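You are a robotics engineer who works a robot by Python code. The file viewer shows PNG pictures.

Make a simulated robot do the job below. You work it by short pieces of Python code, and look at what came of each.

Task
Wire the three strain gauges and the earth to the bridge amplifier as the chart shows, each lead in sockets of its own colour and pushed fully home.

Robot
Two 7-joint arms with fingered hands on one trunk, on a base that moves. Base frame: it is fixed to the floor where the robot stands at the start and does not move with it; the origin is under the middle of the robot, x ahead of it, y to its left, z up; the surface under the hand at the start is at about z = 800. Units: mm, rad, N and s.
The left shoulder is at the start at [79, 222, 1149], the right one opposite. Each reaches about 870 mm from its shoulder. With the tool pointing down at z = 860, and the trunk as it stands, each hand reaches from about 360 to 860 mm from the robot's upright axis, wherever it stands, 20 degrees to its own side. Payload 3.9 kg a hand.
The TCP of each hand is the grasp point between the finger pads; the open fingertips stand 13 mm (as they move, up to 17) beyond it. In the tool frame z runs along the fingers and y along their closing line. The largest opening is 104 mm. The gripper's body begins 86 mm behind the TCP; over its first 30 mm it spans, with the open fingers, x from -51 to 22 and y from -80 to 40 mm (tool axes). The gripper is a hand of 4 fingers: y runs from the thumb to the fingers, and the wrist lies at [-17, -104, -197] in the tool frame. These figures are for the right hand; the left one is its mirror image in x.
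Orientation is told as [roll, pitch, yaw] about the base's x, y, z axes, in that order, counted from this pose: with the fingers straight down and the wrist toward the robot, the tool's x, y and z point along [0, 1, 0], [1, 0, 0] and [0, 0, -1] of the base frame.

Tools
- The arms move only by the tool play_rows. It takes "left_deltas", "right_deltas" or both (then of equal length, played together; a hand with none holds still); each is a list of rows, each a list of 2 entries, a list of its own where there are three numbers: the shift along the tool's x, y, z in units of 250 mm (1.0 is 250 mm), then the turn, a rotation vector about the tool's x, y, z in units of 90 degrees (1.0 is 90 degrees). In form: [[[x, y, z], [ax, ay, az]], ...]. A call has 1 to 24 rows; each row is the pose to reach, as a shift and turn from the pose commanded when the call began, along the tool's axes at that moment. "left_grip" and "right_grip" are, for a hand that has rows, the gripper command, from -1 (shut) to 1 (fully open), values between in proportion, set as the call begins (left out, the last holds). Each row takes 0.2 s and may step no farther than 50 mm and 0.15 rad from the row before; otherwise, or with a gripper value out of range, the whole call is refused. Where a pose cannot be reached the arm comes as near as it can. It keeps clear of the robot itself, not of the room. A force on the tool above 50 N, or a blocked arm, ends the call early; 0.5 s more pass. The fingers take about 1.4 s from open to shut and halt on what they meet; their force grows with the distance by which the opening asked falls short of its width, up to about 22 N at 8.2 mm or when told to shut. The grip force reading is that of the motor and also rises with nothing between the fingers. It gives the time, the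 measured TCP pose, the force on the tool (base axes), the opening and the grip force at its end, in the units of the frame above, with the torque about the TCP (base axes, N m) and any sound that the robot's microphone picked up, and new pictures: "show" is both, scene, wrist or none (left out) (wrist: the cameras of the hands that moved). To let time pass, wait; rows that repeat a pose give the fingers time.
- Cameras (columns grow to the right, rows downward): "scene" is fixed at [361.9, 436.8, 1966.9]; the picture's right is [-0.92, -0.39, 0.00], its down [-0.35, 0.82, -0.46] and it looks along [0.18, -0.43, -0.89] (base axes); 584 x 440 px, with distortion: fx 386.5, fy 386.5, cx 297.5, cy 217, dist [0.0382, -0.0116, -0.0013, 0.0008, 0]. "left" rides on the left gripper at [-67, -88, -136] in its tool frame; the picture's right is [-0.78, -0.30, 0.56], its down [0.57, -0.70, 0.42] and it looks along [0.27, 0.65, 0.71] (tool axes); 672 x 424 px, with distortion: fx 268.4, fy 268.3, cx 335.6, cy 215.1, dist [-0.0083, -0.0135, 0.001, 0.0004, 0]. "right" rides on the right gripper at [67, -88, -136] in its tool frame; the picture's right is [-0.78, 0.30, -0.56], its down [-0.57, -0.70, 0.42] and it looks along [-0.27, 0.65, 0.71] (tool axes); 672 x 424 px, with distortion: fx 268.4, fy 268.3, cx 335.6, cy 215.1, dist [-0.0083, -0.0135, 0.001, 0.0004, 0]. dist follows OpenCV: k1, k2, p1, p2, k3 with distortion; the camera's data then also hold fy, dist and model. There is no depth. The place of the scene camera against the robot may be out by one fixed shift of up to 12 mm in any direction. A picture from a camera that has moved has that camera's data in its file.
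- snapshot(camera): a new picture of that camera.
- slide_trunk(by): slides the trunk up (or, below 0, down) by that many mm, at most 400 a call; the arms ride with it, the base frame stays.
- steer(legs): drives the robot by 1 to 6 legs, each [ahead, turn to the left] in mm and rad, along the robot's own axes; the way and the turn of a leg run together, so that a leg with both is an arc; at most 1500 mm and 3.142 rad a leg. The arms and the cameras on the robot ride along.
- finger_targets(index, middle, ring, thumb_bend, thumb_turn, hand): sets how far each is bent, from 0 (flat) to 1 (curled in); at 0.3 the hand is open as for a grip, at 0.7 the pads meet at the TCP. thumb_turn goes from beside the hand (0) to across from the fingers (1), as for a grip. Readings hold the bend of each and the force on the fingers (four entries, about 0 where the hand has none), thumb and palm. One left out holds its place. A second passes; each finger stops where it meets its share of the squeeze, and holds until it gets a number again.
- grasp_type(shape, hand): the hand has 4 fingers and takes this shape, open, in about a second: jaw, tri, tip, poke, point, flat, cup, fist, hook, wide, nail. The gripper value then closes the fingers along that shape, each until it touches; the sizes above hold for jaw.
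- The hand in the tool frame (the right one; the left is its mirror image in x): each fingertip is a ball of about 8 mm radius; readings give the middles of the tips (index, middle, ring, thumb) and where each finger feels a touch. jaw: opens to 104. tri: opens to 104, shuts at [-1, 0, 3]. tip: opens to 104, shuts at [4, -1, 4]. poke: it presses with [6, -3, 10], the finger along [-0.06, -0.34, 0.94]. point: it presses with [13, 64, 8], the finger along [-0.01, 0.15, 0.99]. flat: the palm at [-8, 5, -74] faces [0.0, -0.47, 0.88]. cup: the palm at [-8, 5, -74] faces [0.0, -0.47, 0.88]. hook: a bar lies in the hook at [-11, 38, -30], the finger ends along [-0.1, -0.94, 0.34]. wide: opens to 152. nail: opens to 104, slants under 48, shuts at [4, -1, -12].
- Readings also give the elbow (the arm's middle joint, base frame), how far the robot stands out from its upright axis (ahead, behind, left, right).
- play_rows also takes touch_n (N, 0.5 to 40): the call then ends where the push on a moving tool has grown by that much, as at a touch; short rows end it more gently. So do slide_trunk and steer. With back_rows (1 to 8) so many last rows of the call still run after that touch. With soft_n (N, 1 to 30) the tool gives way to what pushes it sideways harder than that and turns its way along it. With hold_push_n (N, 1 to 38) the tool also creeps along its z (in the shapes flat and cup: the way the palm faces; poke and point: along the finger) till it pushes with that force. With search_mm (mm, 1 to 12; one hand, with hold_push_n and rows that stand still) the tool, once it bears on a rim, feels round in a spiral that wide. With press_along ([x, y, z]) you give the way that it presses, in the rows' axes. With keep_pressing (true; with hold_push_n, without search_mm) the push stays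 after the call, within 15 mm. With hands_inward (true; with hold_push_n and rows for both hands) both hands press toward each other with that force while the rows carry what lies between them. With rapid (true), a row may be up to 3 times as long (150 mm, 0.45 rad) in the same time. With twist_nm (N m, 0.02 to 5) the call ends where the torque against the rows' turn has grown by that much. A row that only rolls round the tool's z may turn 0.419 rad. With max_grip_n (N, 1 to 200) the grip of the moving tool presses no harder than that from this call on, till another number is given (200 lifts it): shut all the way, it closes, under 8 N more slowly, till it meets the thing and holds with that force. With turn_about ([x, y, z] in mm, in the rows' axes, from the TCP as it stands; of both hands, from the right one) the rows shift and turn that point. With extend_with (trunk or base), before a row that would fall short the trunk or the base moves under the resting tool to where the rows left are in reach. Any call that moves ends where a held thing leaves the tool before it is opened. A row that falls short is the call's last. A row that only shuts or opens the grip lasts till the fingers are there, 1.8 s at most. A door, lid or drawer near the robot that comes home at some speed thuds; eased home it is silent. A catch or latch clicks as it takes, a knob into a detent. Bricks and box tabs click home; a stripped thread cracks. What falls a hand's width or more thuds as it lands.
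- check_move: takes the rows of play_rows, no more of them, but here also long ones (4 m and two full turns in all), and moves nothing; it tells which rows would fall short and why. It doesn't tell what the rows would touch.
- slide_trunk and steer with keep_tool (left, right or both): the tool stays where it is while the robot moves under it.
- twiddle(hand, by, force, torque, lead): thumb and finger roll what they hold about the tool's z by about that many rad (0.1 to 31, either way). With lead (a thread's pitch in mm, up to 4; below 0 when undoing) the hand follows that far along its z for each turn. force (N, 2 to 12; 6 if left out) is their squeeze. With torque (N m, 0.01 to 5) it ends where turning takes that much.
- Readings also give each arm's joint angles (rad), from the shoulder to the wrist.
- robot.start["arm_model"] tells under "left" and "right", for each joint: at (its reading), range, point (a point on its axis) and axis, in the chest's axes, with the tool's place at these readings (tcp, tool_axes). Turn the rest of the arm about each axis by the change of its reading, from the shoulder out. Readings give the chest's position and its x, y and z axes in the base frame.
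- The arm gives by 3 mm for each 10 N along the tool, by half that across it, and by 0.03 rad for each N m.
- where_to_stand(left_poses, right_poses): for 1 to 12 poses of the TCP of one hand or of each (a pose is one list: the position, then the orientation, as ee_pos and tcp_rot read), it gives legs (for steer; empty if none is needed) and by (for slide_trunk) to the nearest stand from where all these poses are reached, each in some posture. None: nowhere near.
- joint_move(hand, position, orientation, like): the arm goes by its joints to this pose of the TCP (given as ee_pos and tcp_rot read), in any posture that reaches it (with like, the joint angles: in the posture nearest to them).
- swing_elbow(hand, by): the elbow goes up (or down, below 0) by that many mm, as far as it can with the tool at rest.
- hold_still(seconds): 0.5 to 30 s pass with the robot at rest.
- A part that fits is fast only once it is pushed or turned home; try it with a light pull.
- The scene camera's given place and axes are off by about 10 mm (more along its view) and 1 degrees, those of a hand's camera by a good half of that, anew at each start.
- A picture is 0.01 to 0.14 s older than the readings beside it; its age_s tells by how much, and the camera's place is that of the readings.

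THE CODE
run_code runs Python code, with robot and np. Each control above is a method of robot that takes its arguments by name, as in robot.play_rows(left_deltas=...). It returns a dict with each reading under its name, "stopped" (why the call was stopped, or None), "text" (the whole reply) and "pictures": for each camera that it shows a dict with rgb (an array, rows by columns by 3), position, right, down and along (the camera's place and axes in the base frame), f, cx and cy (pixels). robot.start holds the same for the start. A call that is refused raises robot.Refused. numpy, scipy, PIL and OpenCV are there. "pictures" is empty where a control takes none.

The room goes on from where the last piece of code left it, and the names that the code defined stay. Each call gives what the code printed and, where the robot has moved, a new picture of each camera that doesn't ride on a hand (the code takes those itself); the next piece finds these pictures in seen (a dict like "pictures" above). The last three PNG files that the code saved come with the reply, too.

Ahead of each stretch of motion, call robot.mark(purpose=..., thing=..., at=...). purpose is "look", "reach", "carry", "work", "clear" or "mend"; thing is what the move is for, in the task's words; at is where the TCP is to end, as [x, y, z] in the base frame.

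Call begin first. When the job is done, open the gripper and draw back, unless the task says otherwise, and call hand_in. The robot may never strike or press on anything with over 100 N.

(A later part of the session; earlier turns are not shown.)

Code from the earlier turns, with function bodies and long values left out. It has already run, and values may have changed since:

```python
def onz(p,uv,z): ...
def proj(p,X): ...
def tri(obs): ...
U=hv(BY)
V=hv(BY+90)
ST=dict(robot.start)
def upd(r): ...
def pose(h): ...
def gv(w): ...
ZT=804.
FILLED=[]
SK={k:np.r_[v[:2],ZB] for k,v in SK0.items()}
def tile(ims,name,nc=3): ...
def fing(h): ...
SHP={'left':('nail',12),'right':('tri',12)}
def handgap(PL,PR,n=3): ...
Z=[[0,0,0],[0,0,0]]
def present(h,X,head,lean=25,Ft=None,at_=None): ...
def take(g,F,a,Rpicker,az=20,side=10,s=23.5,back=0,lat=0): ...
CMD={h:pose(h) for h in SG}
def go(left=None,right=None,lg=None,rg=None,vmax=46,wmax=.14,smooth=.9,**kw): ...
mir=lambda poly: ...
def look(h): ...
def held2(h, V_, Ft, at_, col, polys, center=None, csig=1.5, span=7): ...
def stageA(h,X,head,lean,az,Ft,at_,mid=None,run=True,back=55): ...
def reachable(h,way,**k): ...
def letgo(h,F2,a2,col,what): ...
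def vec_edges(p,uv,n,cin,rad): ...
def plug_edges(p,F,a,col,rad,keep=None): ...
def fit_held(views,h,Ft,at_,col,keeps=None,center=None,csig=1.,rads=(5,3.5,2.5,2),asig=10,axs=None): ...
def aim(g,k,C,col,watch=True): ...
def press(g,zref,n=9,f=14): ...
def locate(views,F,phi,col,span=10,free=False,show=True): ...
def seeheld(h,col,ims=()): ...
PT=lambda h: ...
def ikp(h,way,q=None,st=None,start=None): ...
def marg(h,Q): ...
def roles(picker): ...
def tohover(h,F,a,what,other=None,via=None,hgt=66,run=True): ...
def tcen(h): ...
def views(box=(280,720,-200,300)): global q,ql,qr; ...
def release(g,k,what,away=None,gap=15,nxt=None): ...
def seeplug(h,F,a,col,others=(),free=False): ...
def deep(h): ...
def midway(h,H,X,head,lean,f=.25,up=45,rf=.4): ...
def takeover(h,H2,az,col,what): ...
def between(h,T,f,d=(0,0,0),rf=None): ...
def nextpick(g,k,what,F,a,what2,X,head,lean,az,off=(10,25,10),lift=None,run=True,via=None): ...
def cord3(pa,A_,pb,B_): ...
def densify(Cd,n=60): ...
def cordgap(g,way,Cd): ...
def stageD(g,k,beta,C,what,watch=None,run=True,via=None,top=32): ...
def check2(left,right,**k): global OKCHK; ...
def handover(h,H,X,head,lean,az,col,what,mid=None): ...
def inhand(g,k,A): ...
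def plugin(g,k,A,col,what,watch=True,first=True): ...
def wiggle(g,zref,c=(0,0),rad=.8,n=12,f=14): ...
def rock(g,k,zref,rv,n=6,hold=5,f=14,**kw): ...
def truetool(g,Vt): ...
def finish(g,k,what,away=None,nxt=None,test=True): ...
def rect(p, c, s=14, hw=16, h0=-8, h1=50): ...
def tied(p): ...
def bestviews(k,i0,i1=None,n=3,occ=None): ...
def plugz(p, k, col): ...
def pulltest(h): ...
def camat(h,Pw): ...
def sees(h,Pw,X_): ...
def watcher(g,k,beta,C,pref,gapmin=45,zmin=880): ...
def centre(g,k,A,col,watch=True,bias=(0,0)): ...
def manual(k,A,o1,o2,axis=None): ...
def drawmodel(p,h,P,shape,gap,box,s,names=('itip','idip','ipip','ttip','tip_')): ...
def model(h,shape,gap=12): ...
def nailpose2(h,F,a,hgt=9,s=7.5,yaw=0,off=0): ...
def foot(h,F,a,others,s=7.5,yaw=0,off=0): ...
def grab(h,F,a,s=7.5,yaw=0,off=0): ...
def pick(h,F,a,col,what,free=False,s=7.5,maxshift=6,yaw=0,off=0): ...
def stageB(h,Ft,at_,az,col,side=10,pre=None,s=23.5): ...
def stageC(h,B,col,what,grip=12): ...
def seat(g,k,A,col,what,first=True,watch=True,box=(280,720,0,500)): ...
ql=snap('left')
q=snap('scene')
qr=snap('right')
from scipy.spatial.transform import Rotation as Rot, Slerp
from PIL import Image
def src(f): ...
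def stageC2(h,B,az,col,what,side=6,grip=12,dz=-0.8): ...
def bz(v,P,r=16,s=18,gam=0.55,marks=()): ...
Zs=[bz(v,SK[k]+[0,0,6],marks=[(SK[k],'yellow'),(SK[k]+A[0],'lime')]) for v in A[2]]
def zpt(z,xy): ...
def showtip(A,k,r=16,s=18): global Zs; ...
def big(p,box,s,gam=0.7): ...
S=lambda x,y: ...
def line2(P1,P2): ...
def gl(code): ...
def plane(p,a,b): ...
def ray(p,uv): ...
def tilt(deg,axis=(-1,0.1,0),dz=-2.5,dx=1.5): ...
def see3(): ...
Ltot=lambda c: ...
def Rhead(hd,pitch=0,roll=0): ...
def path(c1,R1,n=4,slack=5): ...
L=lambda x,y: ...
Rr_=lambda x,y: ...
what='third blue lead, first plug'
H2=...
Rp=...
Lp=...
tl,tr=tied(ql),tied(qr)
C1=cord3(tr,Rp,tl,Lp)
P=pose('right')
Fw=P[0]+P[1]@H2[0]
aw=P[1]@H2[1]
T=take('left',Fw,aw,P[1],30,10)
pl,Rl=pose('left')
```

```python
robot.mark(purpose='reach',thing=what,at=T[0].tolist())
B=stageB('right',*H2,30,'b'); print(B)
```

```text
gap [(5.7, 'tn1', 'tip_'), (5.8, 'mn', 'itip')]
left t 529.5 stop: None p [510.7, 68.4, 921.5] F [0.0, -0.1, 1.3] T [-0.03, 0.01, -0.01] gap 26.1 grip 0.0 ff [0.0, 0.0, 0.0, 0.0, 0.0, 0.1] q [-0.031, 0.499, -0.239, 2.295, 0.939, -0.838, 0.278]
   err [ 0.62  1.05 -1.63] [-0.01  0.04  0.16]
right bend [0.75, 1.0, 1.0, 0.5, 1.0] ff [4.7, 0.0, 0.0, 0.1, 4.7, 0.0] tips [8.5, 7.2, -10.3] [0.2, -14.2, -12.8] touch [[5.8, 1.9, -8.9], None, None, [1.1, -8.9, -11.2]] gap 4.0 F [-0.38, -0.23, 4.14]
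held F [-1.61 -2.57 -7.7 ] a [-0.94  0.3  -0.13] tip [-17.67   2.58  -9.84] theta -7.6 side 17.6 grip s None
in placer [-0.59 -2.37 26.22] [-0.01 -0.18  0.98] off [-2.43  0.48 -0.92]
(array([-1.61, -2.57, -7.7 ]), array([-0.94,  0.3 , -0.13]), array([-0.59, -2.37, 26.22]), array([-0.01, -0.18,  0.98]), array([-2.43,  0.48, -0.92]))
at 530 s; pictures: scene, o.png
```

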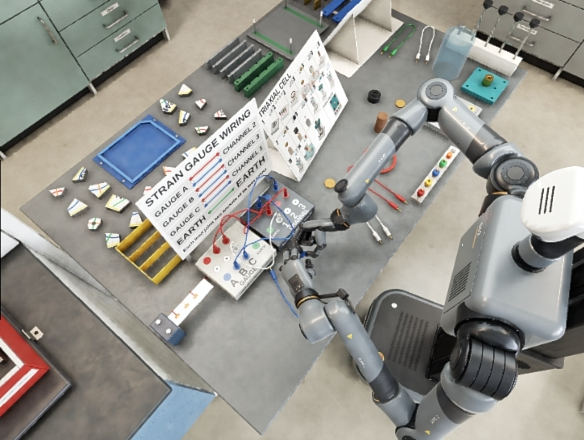

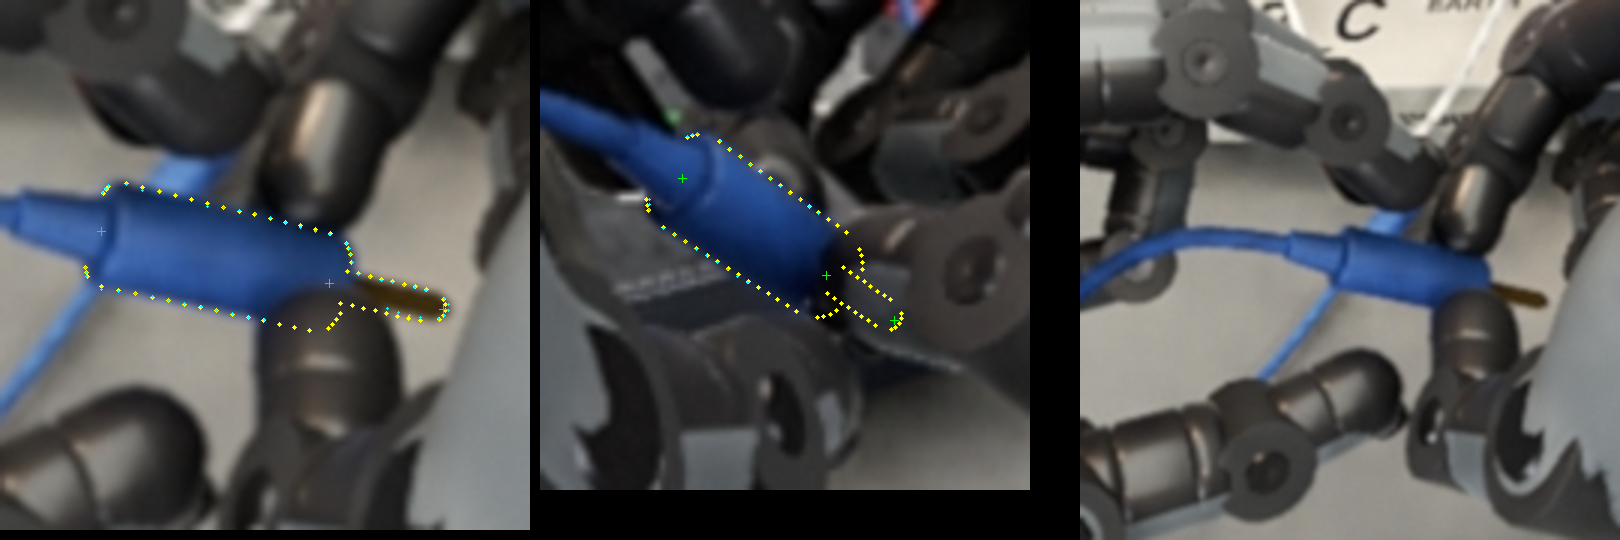

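```python
C=stageC('right',B,'b',what); print(C)
pr,Rr=CMD['right']
for pref in ([560,60,915],[590,40,925]):
    W=watcher('left','Ab',-15,C,(np.array(pref,float),Rr)); print(W[0] if W else None)
    stageD('left','Ab',-15,C,what,watch=[W] if W else None,run=False)
```

```text
left bend [0.71, 0.67, 1.0, 0.69, 1.0] ff [3.5, 5.8, 0.1, 0.0, 7.6, 0.0] tips [-7.5, 5.1, 3.0] [0.5, -10.0, 3.2] touch [[-2.2, 2.6, 3.2], [7.8, 7.4, 4.2], None, [1.7, -4.0, 3.6]] gap 1.5 F [0.29, -0.1, 0.2]
right bend [0.75, 1.0, 1.0, 0.5, 1.0] ff [4.7, 0.1, 0.0, 0.0, 4.9, 0.1] tips [8.5, 7.2, -10.3] [0.2, -14.2, -12.8] touch [[6.1, 2.9, -9.5], None, None, [1.9, -8.9, -9.8]] gap 3.8 F [-0.07, -0.09, -0.52]
left bend [0.71, 0.67, 1.0, 0.69, 1.0] ff [3.3, 6.1, 0.0, 0.0, 7.4, 0.0] tips [-7.5, 5.1, 3.0] [0.5, -10.0, 3.2] touch [[-3.0, 2.5, 3.7], [8.9, 7.5, 3.4], None, [2.1, -4.6, 3.5]] gap 1.5 F [0.29, -0.1, 0.2]
held F [ 2.74 -2.12 27.33] a [-0.01 -0.11  0.99] tip [ 2.6  -4.05 44.22] theta 89.5 side -6.5 grip s 23.6
(array([ 2.74, -2.12, 27.33]), array([-0.01, -0.11,  0.99]))
[560.  60. 915.]
left 8 rows {'plugBb': (20.7, 'itip', 7)}
right 8 rows {}
hands (33.2, 'itip', 'itip') 0
['every row is in reach']
left 1 rows {'boxes': (11.8, 'tn1', 0), 'plugBb': (15.0, 'idip', 0)}
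watcher sees socket at [271.28 195.22] dist 359 heading 41 elev 38
[590.  40. 925.]
left 8 rows {'plugBb': (20.7, 'itip', 7)}
right 8 rows {}
hands (34.2, 'itip', 'itip') 0
['every row is in reach']
left 1 rows {'boxes': (11.8, 'tn1', 0), 'plugBb': (15.0, 'idip', 0)}
watcher sees socket at [259.58 221.78] dist 359 heading 48 elev 40
at 534 s; pictures: scene, o.png
```

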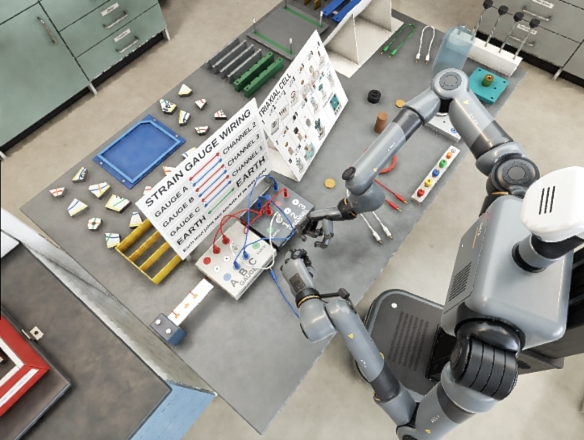

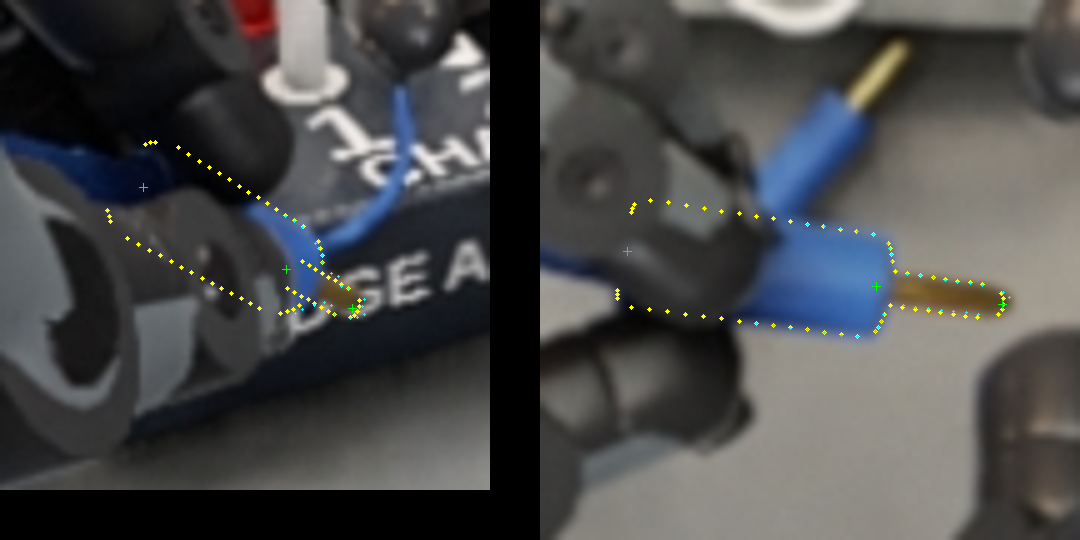

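```python
W=watcher('left','Ab',-15,C,(np.array([545,75,915.]),Rr)); print(W[0])
via=lambda T,sl:[(np.array([585,165,962.]),sl(.6).as_matrix())]
stageD('left','Ab',-15,C,what,watch=[W],run=False,via=via)
if OKCHK:
    stageD('left','Ab',-15,C,what,watch=[W],via=via)
    A=aim('left','Ab',C,'b'); showtip(A,'Ab',r=24,s=12)
```

```text
[545.  75. 915.]
left 8 rows {'plugBb': (20.7, 'itip', 7)}
right 8 rows {}
hands (36.7, 'itip', 'itip') 0
['every row is in reach']
left 1 rows {'boxes': (11.8, 'tn1', 0), 'plugBb': (15.0, 'idip', 0)}
watcher sees socket at [282.43 183.41] dist 361 heading 36 elev 38
left 8 rows {'plugBb': (20.7, 'itip', 7)}
right 8 rows {}
hands (36.7, 'itip', 'itip') 0
['every row is in reach']
left 1 rows {'boxes': (11.8, 'tn1', 0), 'plugBb': (15.0, 'idip', 0)}
watcher sees socket at [282.43 183.41] dist 361 heading 36 elev 38
left t 536.3 stop: None p [701.5, 185.9, 898.9] F [-0.5, -0.3, -0.7] T [0.01, -0.01, 0.0] gap 1.4 grip 8.6 ff [4.4, 6.5, 0.1, 0.0, 7.9, 0.0] q [0.696, 0.686, -0.449, 1.571, 0.895, -1.134, 0.038]
   err [-0.35  0.51  1.51] [-0.09  0.37  0.  ]
right t 536.3 stop: None p [545.6, 75.5, 915.6] F [0.8, 0.1, -0.9] T [-0.01, -0.03, 0.02] gap 24.4 grip 0.1 ff [0.0, 0.1, 0.0, 0.0, 0.0, 0.0] q [1.445, 0.963, -1.531, 1.892, -2.37, 0.546, -0.724]
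   err [0.6 0.5 0.6] [-0.03 -0.03  0.27]
left bend [0.71, 0.67, 1.0, 0.69, 1.0] ff [4.4, 6.5, 0.1, 0.0, 7.9, 0.0] tips [-6.6, 3.6, 3.1] [0.5, -10.0, 3.2] touch [[-2.5, 1.7, 3.5], [7.9, 7.1, 4.4], None, [2.3, -3.9, 2.9]] gap 1.4 F [0.29, -0.1, 0.2]
sockets used [2, 4]
held F [ 1.94 -2.88 26.61] a [-0.05 -0.17  0.98] tip [ 1.13 -5.78 43.34] theta 87.2 side -9.8 grip s 24.3
tip - socket [-2.91  0.11 11.68] axis [-0.08 -0.01 -1.  ]
at 536 s; pictures: scene, o.png, p.png
```

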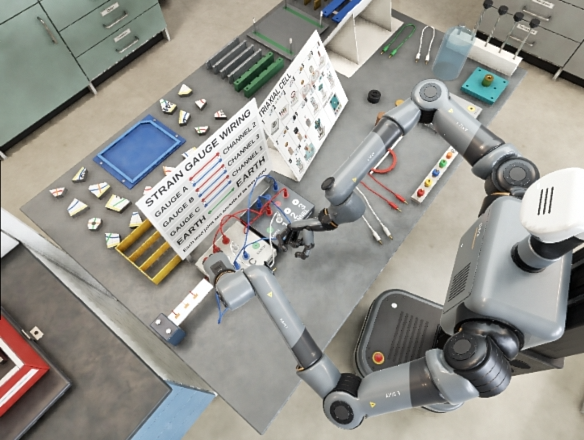

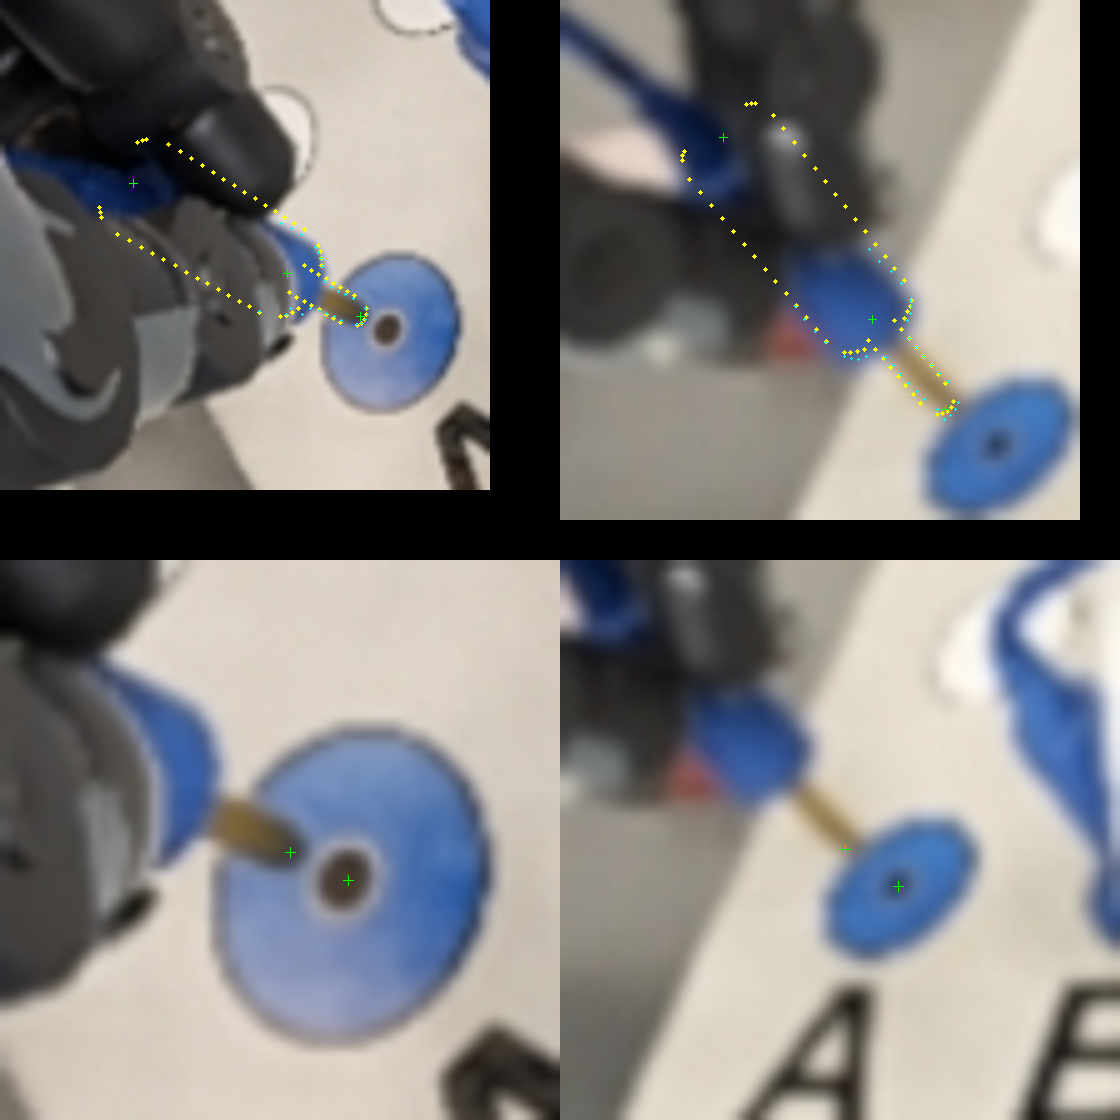

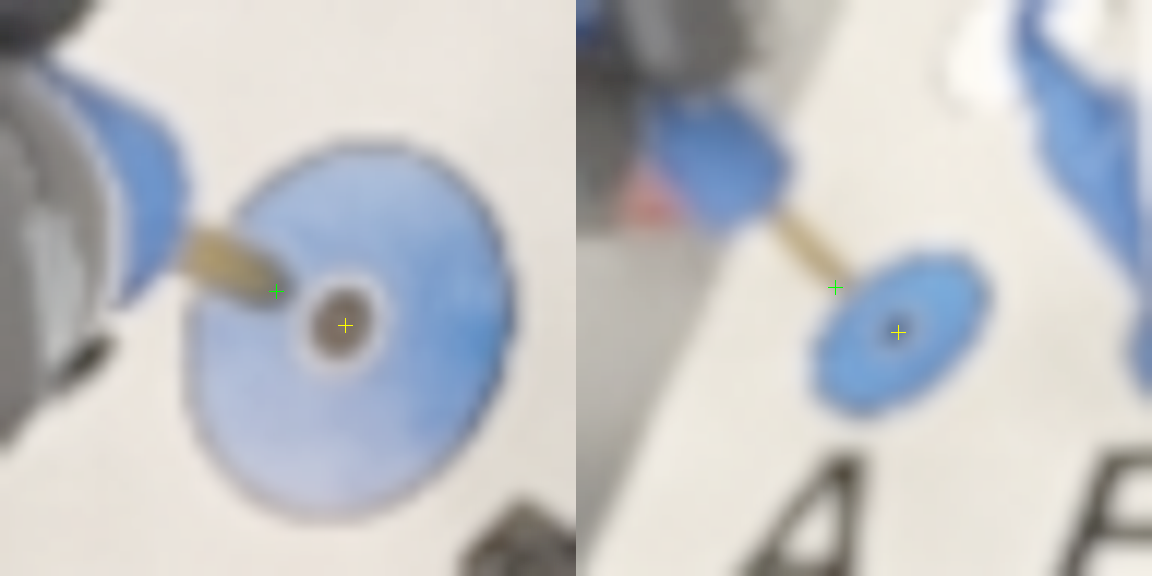

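```python
zref,ok=seat('left','Ab',A,'b',what); print(zref,ok)
```

```text
left t 537.3 stop: None p [701.4, 185.0, 890.0] F [-0.7, -0.3, -0.8] T [0.03, 0.04, 0.0] gap 2.2 grip 8.2 ff [4.2, 6.8, 0.0, 0.0, 7.4, 0.0] q [0.646, 0.686, -0.45, 1.609, 0.836, -1.066, 0.042]
   err [-0.6  -0.25 -0.66] [0.04 0.05 0.07]
sockets used [2, 4]
held F [ 1.06 -3.76 27.18] a [-0.06 -0.25  0.97] tip [ 0.06 -8.02 43.61] theta 86.5 side -14.5 grip s 24.2
tip - socket [-2.59 -0.32  2.19] axis [-0.09  0.03 -1.  ]
left t 539.0 stop: stopped in row 5 (left hand): the force on the tool changed by as much as was asked; the commanded pose now lies on the row's line, as far along as the tool got p [703.3, 186.1, 888.9] F [-0.1, -0.9, 0.7] T [-0.04, 0.03, -0.05] gap 1.1 grip 12.4 ff [5.8, 8.6, 0.1, 0.1, 10.2, 0.0] q [0.648, 0.681, -0.452, 1.597, 0.836, -1.054, 0.035]
  !! ["stopped in row 5 (left hand): the force on the tool changed by as much as was asked; the commanded pose now lies on the row's line, as far along as the tool got"]
depth -1.1
NOT IN
NO SNAP
887.8077008172243 False
at 539 s; pictures: scene, o.png
```

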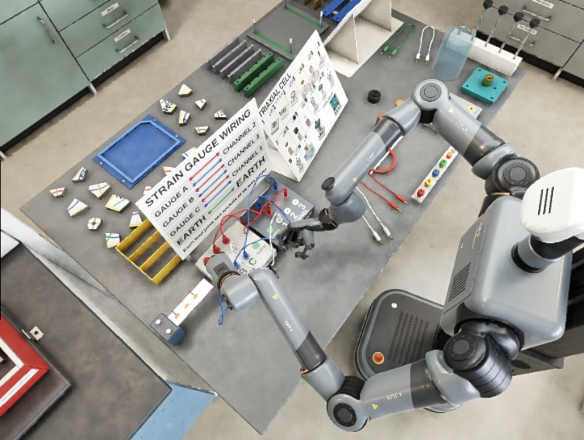

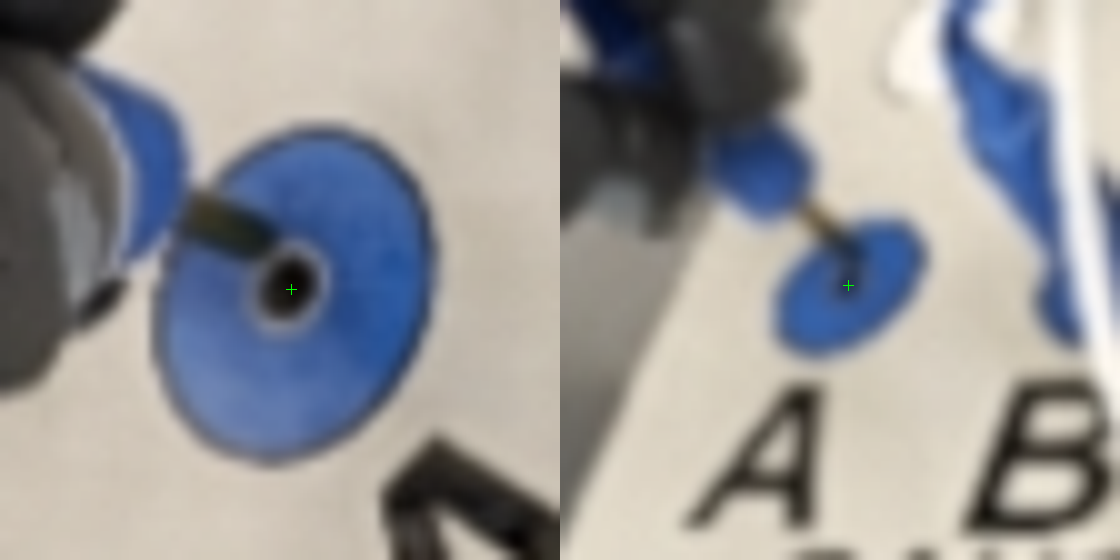

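```python
g,k='left','Ab'
A=aim(g,k,C,'b'); showtip(A,k,r=24,s=12)
```

```text
sockets used [2, 4]
held F [ 1.79 -1.75 28.28] a [-0.05 -0.12  0.99] tip [ 0.95 -3.82 45.14] theta 87.2 side -7.0 grip s 24.0
tip - socket [ 3.71 -0.91  0.32] axis [ 0.03 -0.03 -1.  ]
at 539 s; pictures: o.png, p.png
```

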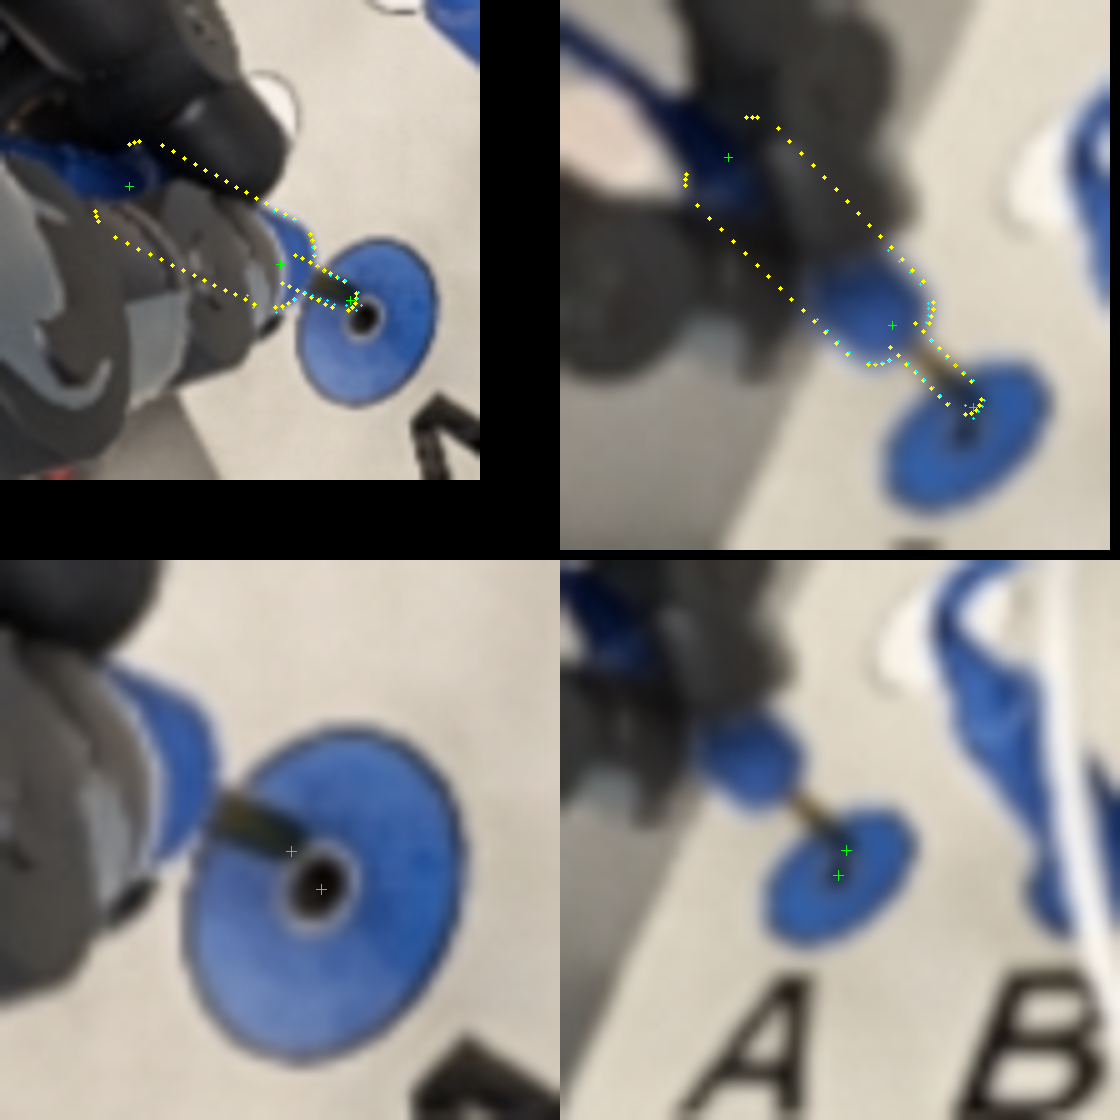

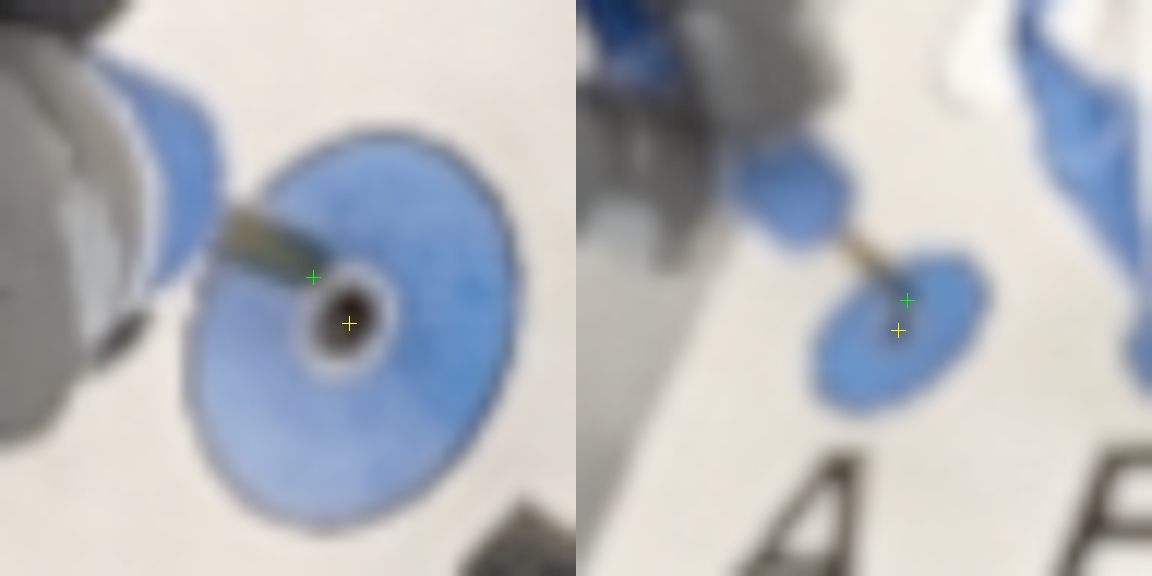

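```python
def hop(g,k,A,col,hh=3.2):
    C_=inhand(g,k,A); d=A[0]; p,R=CMD[g]
    dz=hh-d[2]
    way=[(p+np.array([-0.3*d[0],-0.3*d[1],dz]),R),(p+np.array([-d[0],-d[1],dz]),R)] if dz>0.5 else [(p+np.array([-d[0],-d[1],dz]),R)]
    go(**{g:way},vmax=3.5)
    A=aim(g,k,C_,col); showtip(A,k,r=24,s=12); return A
robot.mark(purpose='mend',thing=what,at=[699.6,187,888])
A=hop(g,k,A,'b')
if np.linalg.norm(A[0][:2])<1.3:
    zref,ok=seat(g,k,A,'b',what,first=False); print(zref,ok)
```

```text
left t 539.7 stop: None p [699.8, 185.4, 891.6] F [0.5, 0.2, 1.1] T [-0.03, -0.05, -0.01] gap 2.2 grip 8.1 ff [4.4, 7.2, 0.0, 0.1, 7.5, 0.1] q [0.639, 0.689, -0.447, 1.621, 0.834, -1.065, 0.044]
   err [ 0.21 -1.61 -0.18] [0. 0. 0.]
sockets used [2, 4]
held F [ 1.57 -3.12 29.04] a [-0.05 -0.19  0.98] tip [ 0.65 -6.4  45.7 ] theta 86.9 side -11.1 grip s 24.1
tip - socket [-2.   -0.6   2.02] axis [-0.03  0.   -1.  ]
at 540 s; pictures: scene, o.png, p.png
```

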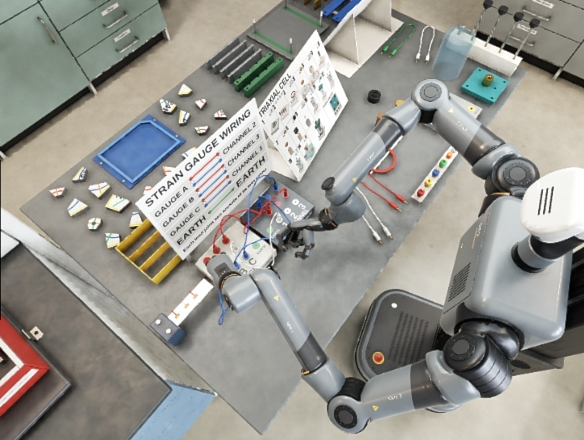

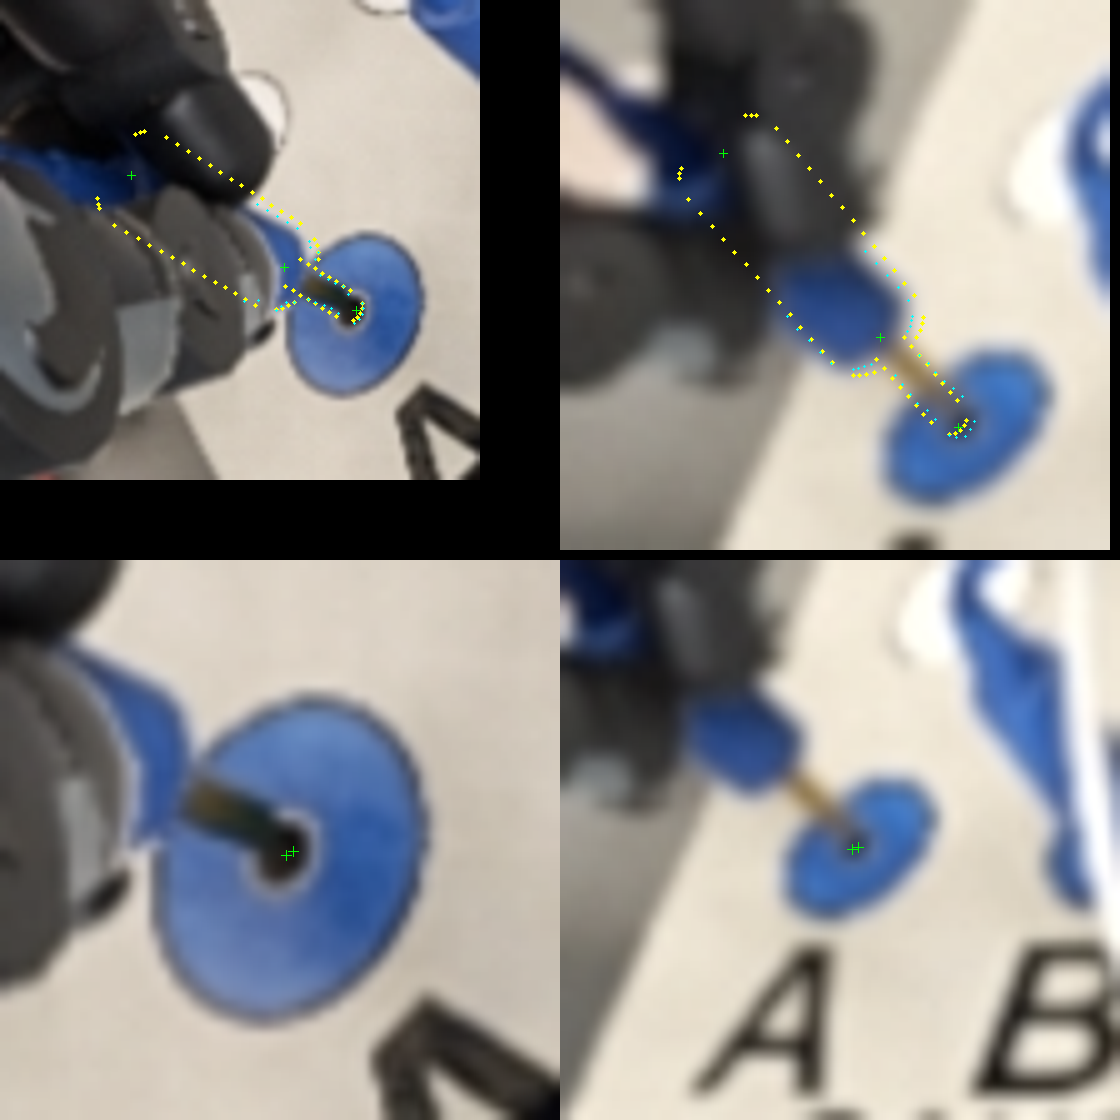

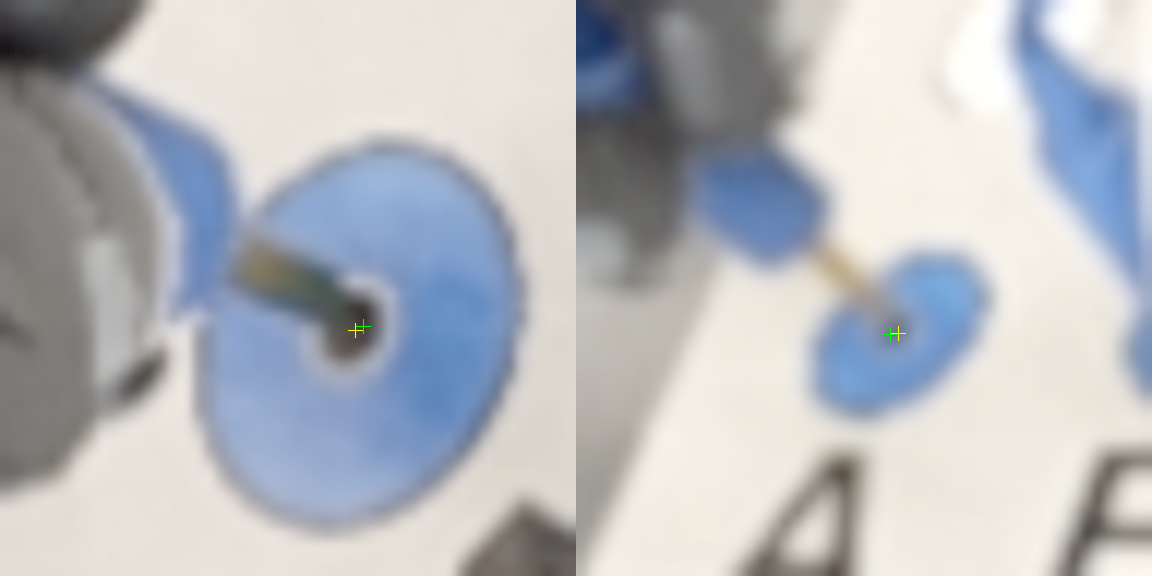

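```python
def man(A,k,p0,p1):
    Xt,e=tri([(A[2][0],zpt(Zs[0],p0)),(A[2][1],zpt(Zs[1],(p1[0]-576,p1[1])))]); print('tip - socket',Xt-SK[k],np.round(e,2)); return (Xt-SK[k],A[1],A[2])
A_=man(A,k,(338,308),(886,317))
A_=man(A,k,(332,305),(884,314))
print(proj(A[2][0],SK[k]+[0.2,-1.6,3.0])-proj(A[2][0],SK[k]),proj(A[2][0],SK[k]+[0,0,3.0])-proj(A[2][0],SK[k]),proj(A[2][1],SK[k]+[0.2,-1.6,3.0])-proj(A[2][1],SK[k]),proj(A[2][1],SK[k]+[0,0,3.0])-proj(A[2][1],SK[k]))
```

```text
tip - socket [-0.68 -0.68  3.35] [0.14 0.07]
tip - socket [-0.51 -0.63  3.72] [0.12 0.06]
[-1.38 -3.55] [-2.41 -1.43] [-0.17 -1.82] [-1.24 -1.39]
at 540 s; pictures: none, as the robot has not moved
```

```python
zref,ok=seat(g,k,(np.array([0.1,-0.9,3.4]),A[1],A[2]),'b',what,first=False); print(zref,ok)
```

```text
left t 541.4 stop: None p [699.1, 186.4, 882.4] F [-0.8, 0.1, 3.8] T [0.01, 0.0, 0.01] gap 1.9 grip 12.6 ff [5.2, 9.2, 0.0, 0.0, 10.4, 0.0] q [0.628, 0.684, -0.452, 1.607, 0.829, -1.044, 0.033]
depth 5.8
left t 543.5 stop: None p [700.1, 184.9, 872.9] F [-1.2, -2.0, 9.2] T [0.05, -0.04, -0.03] gap 1.8 grip 11.9 ff [6.5, 12.0, 0.0, 0.0, 12.7, 0.0] q [0.616, 0.674, -0.461, 1.593, 0.817, -1.016, 0.024]
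  !! ['heard: snap']
depth 15.3
left bend [0.71, 0.67, 1.0, 0.69, 1.0] ff [6.5, 12.0, 0.0, 0.0, 12.7, 0.0] tips [-7.3, 2.7, 3.2] [-0.5, -7.9, 2.5] touch [[-1.6, 2.6, 3.0], [7.6, 7.4, 3.6], None, [1.6, -3.2, 3.6]] gap 1.8 F [-0.7, -0.83, 8.29]
SNAP
888.2 True
at 544 s; pictures: scene, p.png, o.png
```

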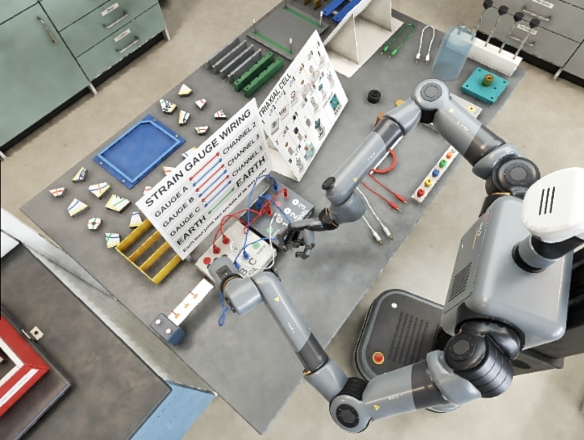

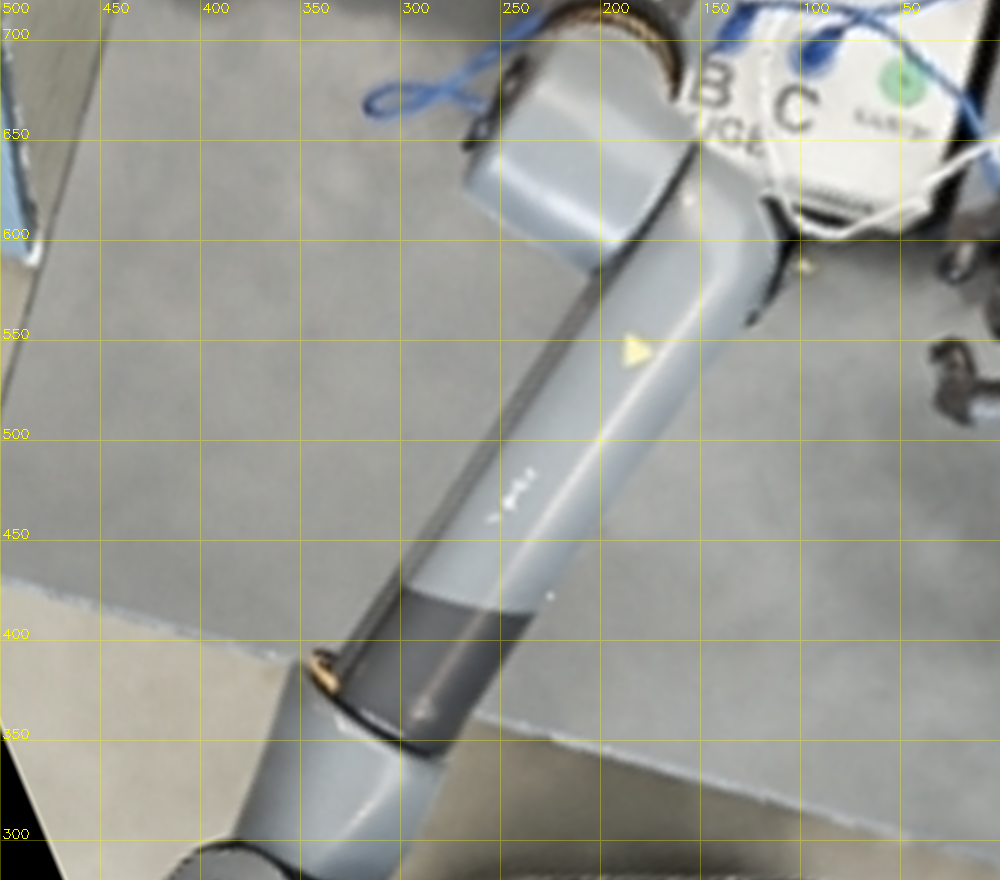

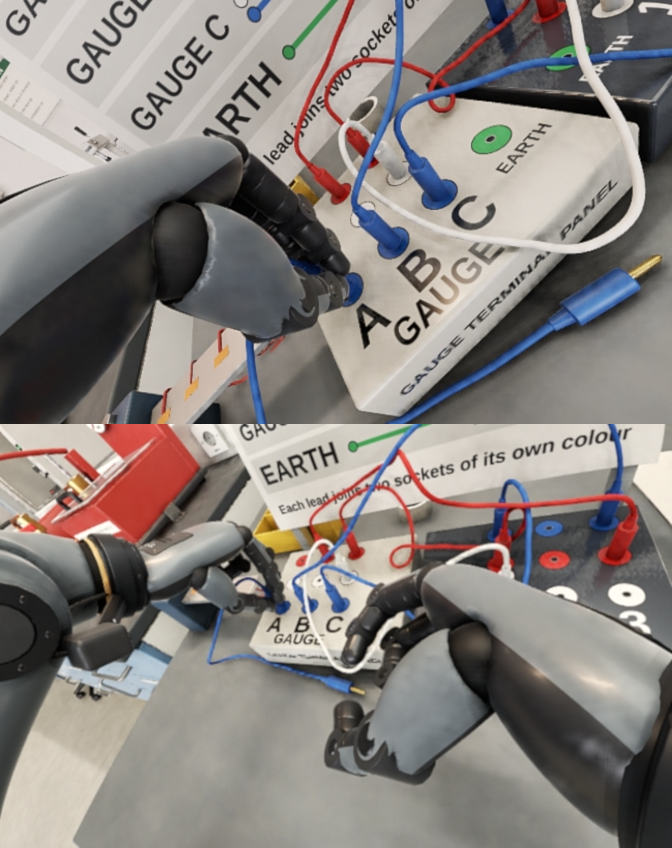

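```python
tl,tr=tied(ql),tied(qr)
Fp=onz(tl,(633,278),805.2); Rp_=onz(tl,(568,314),805.2); ap=(Fp-Rp_)/np.linalg.norm(Fp-Rp_); print(Fp,Rp_,np.rad2deg(np.arctan2(ap[1],ap[0])),'u',Fp@U,Rp_@U)
print('cord',[onz(tl,uv,801.5).round(0).tolist() for uv in [(545,331),(490,367),(440,397),(395,420)]])
print('cord',[onz(tr,uv,801.5).round(0).tolist() for uv in [(320,253),(290,246),(262,236),(235,233),(212,240)]])
print('wall',onz(tl,(400,415),799.2)@U,onz(tl,(600,250),799.2)@U)
for w in (60,80,104):
    Xm,N=model('right','nail',w); print(w,[(n,x.round(0).tolist()) for x,n in zip(Xm,N) if n in('itip','idip','ipip','imcp','ttip','mtip','mpip','mdip')])
```

```text
[591.48 109.23 805.2 ] [607.79 137.01 805.2 ] -120.41749132946366 u 539.3879487770505 547.5174059461776
cord [[614.0, 149.0, 802.0], [628.0, 179.0, 802.0], [642.0, 208.0, 802.0], [657.0, 236.0, 802.0]]
cord [[616.0, 150.0, 802.0], [634.0, 193.0, 802.0], [659.0, 242.0, 802.0], [675.0, 293.0, 802.0], [672.0, 337.0, 802.0]]
wall 569.2397255977245 558.438519119167
60 [('itip', [8.0, 37.0, -12.0, 8.0]), ('idip', [10.0, 50.0, -16.0, 8.0]), ('ipip', [11.0, 61.0, -36.0, 10.0]), ('ttip', [1.0, -38.0, -12.0, 8.0]), ('mpip', [-11.0, 26.0, -37.0, 10.0]), ('mdip', [-11.0, 3.0, -35.0, 9.0]), ('imcp', [12.0, 26.0, -69.0, 13.0])]
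80 [('itip', [8.0, 47.0, -12.0, 8.0]), ('idip', [10.0, 60.0, -16.0, 8.0]), ('ipip', [11.0, 71.0, -36.0, 10.0]), ('ttip', [1.0, -48.0, -12.0, 8.0]), ('mpip', [-11.0, 26.0, -37.0, 10.0]), ('mdip', [-11.0, 3.0, -35.0, 9.0]), ('imcp', [12.0, 26.0, -69.0, 13.0])]
104 [('itip', [8.0, 59.0, -12.0, 8.0]), ('idip', [10.0, 72.0, -16.0, 8.0]), ('ipip', [11.0, 83.0, -36.0, 10.0]), ('ttip', [1.0, -60.0, -12.0, 8.0]), ('mpip', [-11.0, 26.0, -37.0, 10.0]), ('mdip', [-11.0, 3.0, -35.0, 9.0]), ('imcp', [12.0, 26.0, -69.0, 13.0])]
at 544 s; pictures: none, as the robot has not moved
```

```python
src(views)
def fromortho(pts,z=803): return [tuple(proj(q,[x,y,z])) for x,y in pts]
Wc=cord3(tl,[(400,188),(450,215),(520,238),(590,248),(625,225),(640,185),(615,100),(585,40)],q,fromortho([(740,105),(690,118),(650,118),(615,107),(602,85),(610,60),(625,35),(645,5),(665,-30)]))
print(Wc.round(0))
print((Wc[:,:3]@U).round(0))
```

```text
snap 'scene' () q snap 'left' () ql snap 'right' () qr ortho q ZT 5 + box 2 50 'p.png' () () tile cr ql (0, 0, 672, 424) 1 () cr qr (0, 0, 672, 424) 1 () 'o.png' 1 ()
[[620. 156. 936.   0.]
 [622. 148. 911.   0.]
 [619. 132. 869.   1.]
 [656.  -6. 569.   0.]
 [598.  97. 831.   0.]
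 [596.  89. 850.   0.]
 [612.  56. 863.   0.]
 [627.  33. 878.   0.]]
[554. 558. 560. 632. 549. 549. 573. 594.]
at 544 s; pictures: none, as the robot has not moved
```

```python
what2='third blue lead, second plug'
Rk=Rhead(-16,-3)
tipT=np.array([11.5,58,3.])   # right index tip, hand fully open
land=Fp-27*ap; land=land+U*(557-land@U); land[2]=ZT+13.5
def tipat(X,Rm=Rk): return (np.array(X,float)-Rm@tipT,Rm)
pre=tipat(land+np.array([0,0,24.])-6*U+6*V); print(land,pre[0],'thumb',tipat(land)[0]+Rk@np.array([0,-60,1.]))
X=[510,40,905]
Pp,Fw,aw=present('right',X,-3,37); Tk=take('left',Fw,aw,Pp[1],30,back=55,lat=12)
wait=(Tk[0]+np.array([45,205,35.]),Tk[1])
p,R=CMD['left']; sL=Slerp([0,1],Rot.from_matrix([R,wait[1]]))
awayL=[(p+np.array([-25,12,105.]),sL(.15).as_matrix()),wait]
sR=Slerp([0,1],Rot.from_matrix([CMD['right'][1],Rk]))
wayR=[(np.array([520,105,900.]),sR(.6).as_matrix()),(pre[0]+np.array([0,0,14.])-22*U+6*V,Rk),pre]
SHP['left']=('tri',25); SHP['right']=('tri',90)
check2([(p+np.array([0,0,48.]),R)]+awayL,[CMD['right']]+wayR); print(handgap(wait,tipat(land),2))
```

```text
[615.54 129.58 812.67] [552.4  141.94 836.63] thumb [498.99 151.03 808.49]
left 9 rows {'plugBb': (19.5, 'itip', 0)}
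right 9 rows {'table': (20.6, 'tn', 8), 'boxes': (6.6, 'idip', 8)}
hands (65.7, 'tn1', 'cam') 8
['every row is in reach']
[(76.0, 'tn1', 'cam'), (78.9, 'tn', 'cam')]
at 544 s; pictures: scene
```

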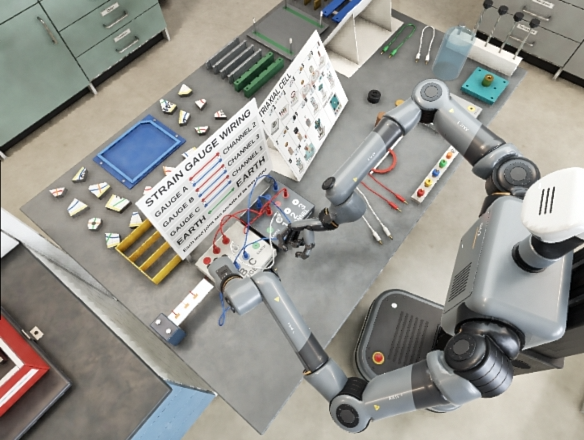

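```python
Rk=Rhead(-16,-1); pre=tipat(land+np.array([0,0,24.])-6*U+6*V,Rk)
wayR=[(np.array([520,105,900.]),sR(.6).as_matrix()),(pre[0]+np.array([0,0,14.])-22*U+6*V,Rk),pre]
robot.mark(purpose='work',thing=what,at=[700,185,876])
if pulltest('left'):
    FILLED.append('Ab'); p,R=pose('left'); CMD['left']=(p+np.array([0,0,1.5]),R)
    robot.mark(purpose='clear',thing=what,at=wait[0].tolist())
    upd(robot.play_rows(left_deltas=[Z],left_grip=gv(15))); fing('left')
    go(left=[(p+np.array([0,0,48.]),R)],vmax=30,smooth=0.3)
    robot.mark(purpose='reach',thing=what2,at=tipat(land,Rk)[0].tolist())
    go(left=awayL,right=wayR,lg=gv(26),rg=1.0,vmax=38)
    fing('right'); print(ST['right_fingertips'])
    views((450,760,0,400))
    tile([big(qr,(200,80,520,400),3)],'o.png')
what=what2
```

```text
pull: rose -0.2 F [1.62, -2.84, -2.08]
left bend [0.64, 0.64, 0.95, 0.63, 1.0] ff [0.0, 0.0, 0.0, 0.0, 0.0, 0.1] tips [-7.8, 16.4, 3.5] [-0.3, -16.0, 2.4] touch [[-1.4, 3.0, 3.7], [7.9, 8.2, 4.0], None, [2.0, -3.9, 3.3]] gap 17.6 F [0.09, -1.5, -0.94]
left t 547.0 stop: None p [698.6, 186.3, 919.7] F [-0.3, -0.4, -0.1] T [0.0, -0.01, 0.0] gap 17.1 grip 0.1 ff [0.0, 0.1, 0.1, 0.0, 0.0, 0.0] q [0.672, 0.707, -0.424, 1.648, 0.859, -1.121, 0.058]
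   err [-0.4  0.  -1. ] [-0.23 -0.26  0.05]
left t 549.4 stop: None p [560.8, 303.1, 1001.9] F [-0.4, -0.5, -0.2] T [-0.04, 0.01, 0.0] gap 27.4 grip 0.2 ff [0.0, 0.1, 0.0, 0.0, 0.1, 0.0] q [0.164, 0.756, 0.351, 1.895, 1.66, -1.257, -0.117]
   err [-0.48  1.17  2.05] [ 0.14 -0.11  0.3 ]
right t 549.4 stop: None p [552.2, 141.2, 840.0] F [0.3, 0.2, 0.1] T [-0.02, 0.0, -0.01] gap 99.7 grip 0.0 ff [0.1, 0.0, 0.0, 0.0, 0.0, 0.0] q [1.731, 0.187, -1.702, 1.197, -1.979, 1.271, -1.353]
   err [-0.23 -0.73  1.34] [0.06 0.01 0.07]
right bend [0.31, 0.93, 0.95, 0.2, 0.98] ff [0.1, 0.0, 0.0, 0.0, 0.0, 0.0] tips [12.2, 57.8, 3.6] [-1.0, -59.9, 1.2] touch [[6.1, 2.9, -9.5], None, None, [1.9, -8.9, -9.8]] gap 99.7 F [-0.2, 0.19, 0.08]
[[12.2, 57.8, 3.6], [-10.5, -4.2, -45.8], [-30.2, -6.1, -53.7], [-1.0, -59.9, 1.2]]
at 549 s; pictures: scene, p.png, o.png
```

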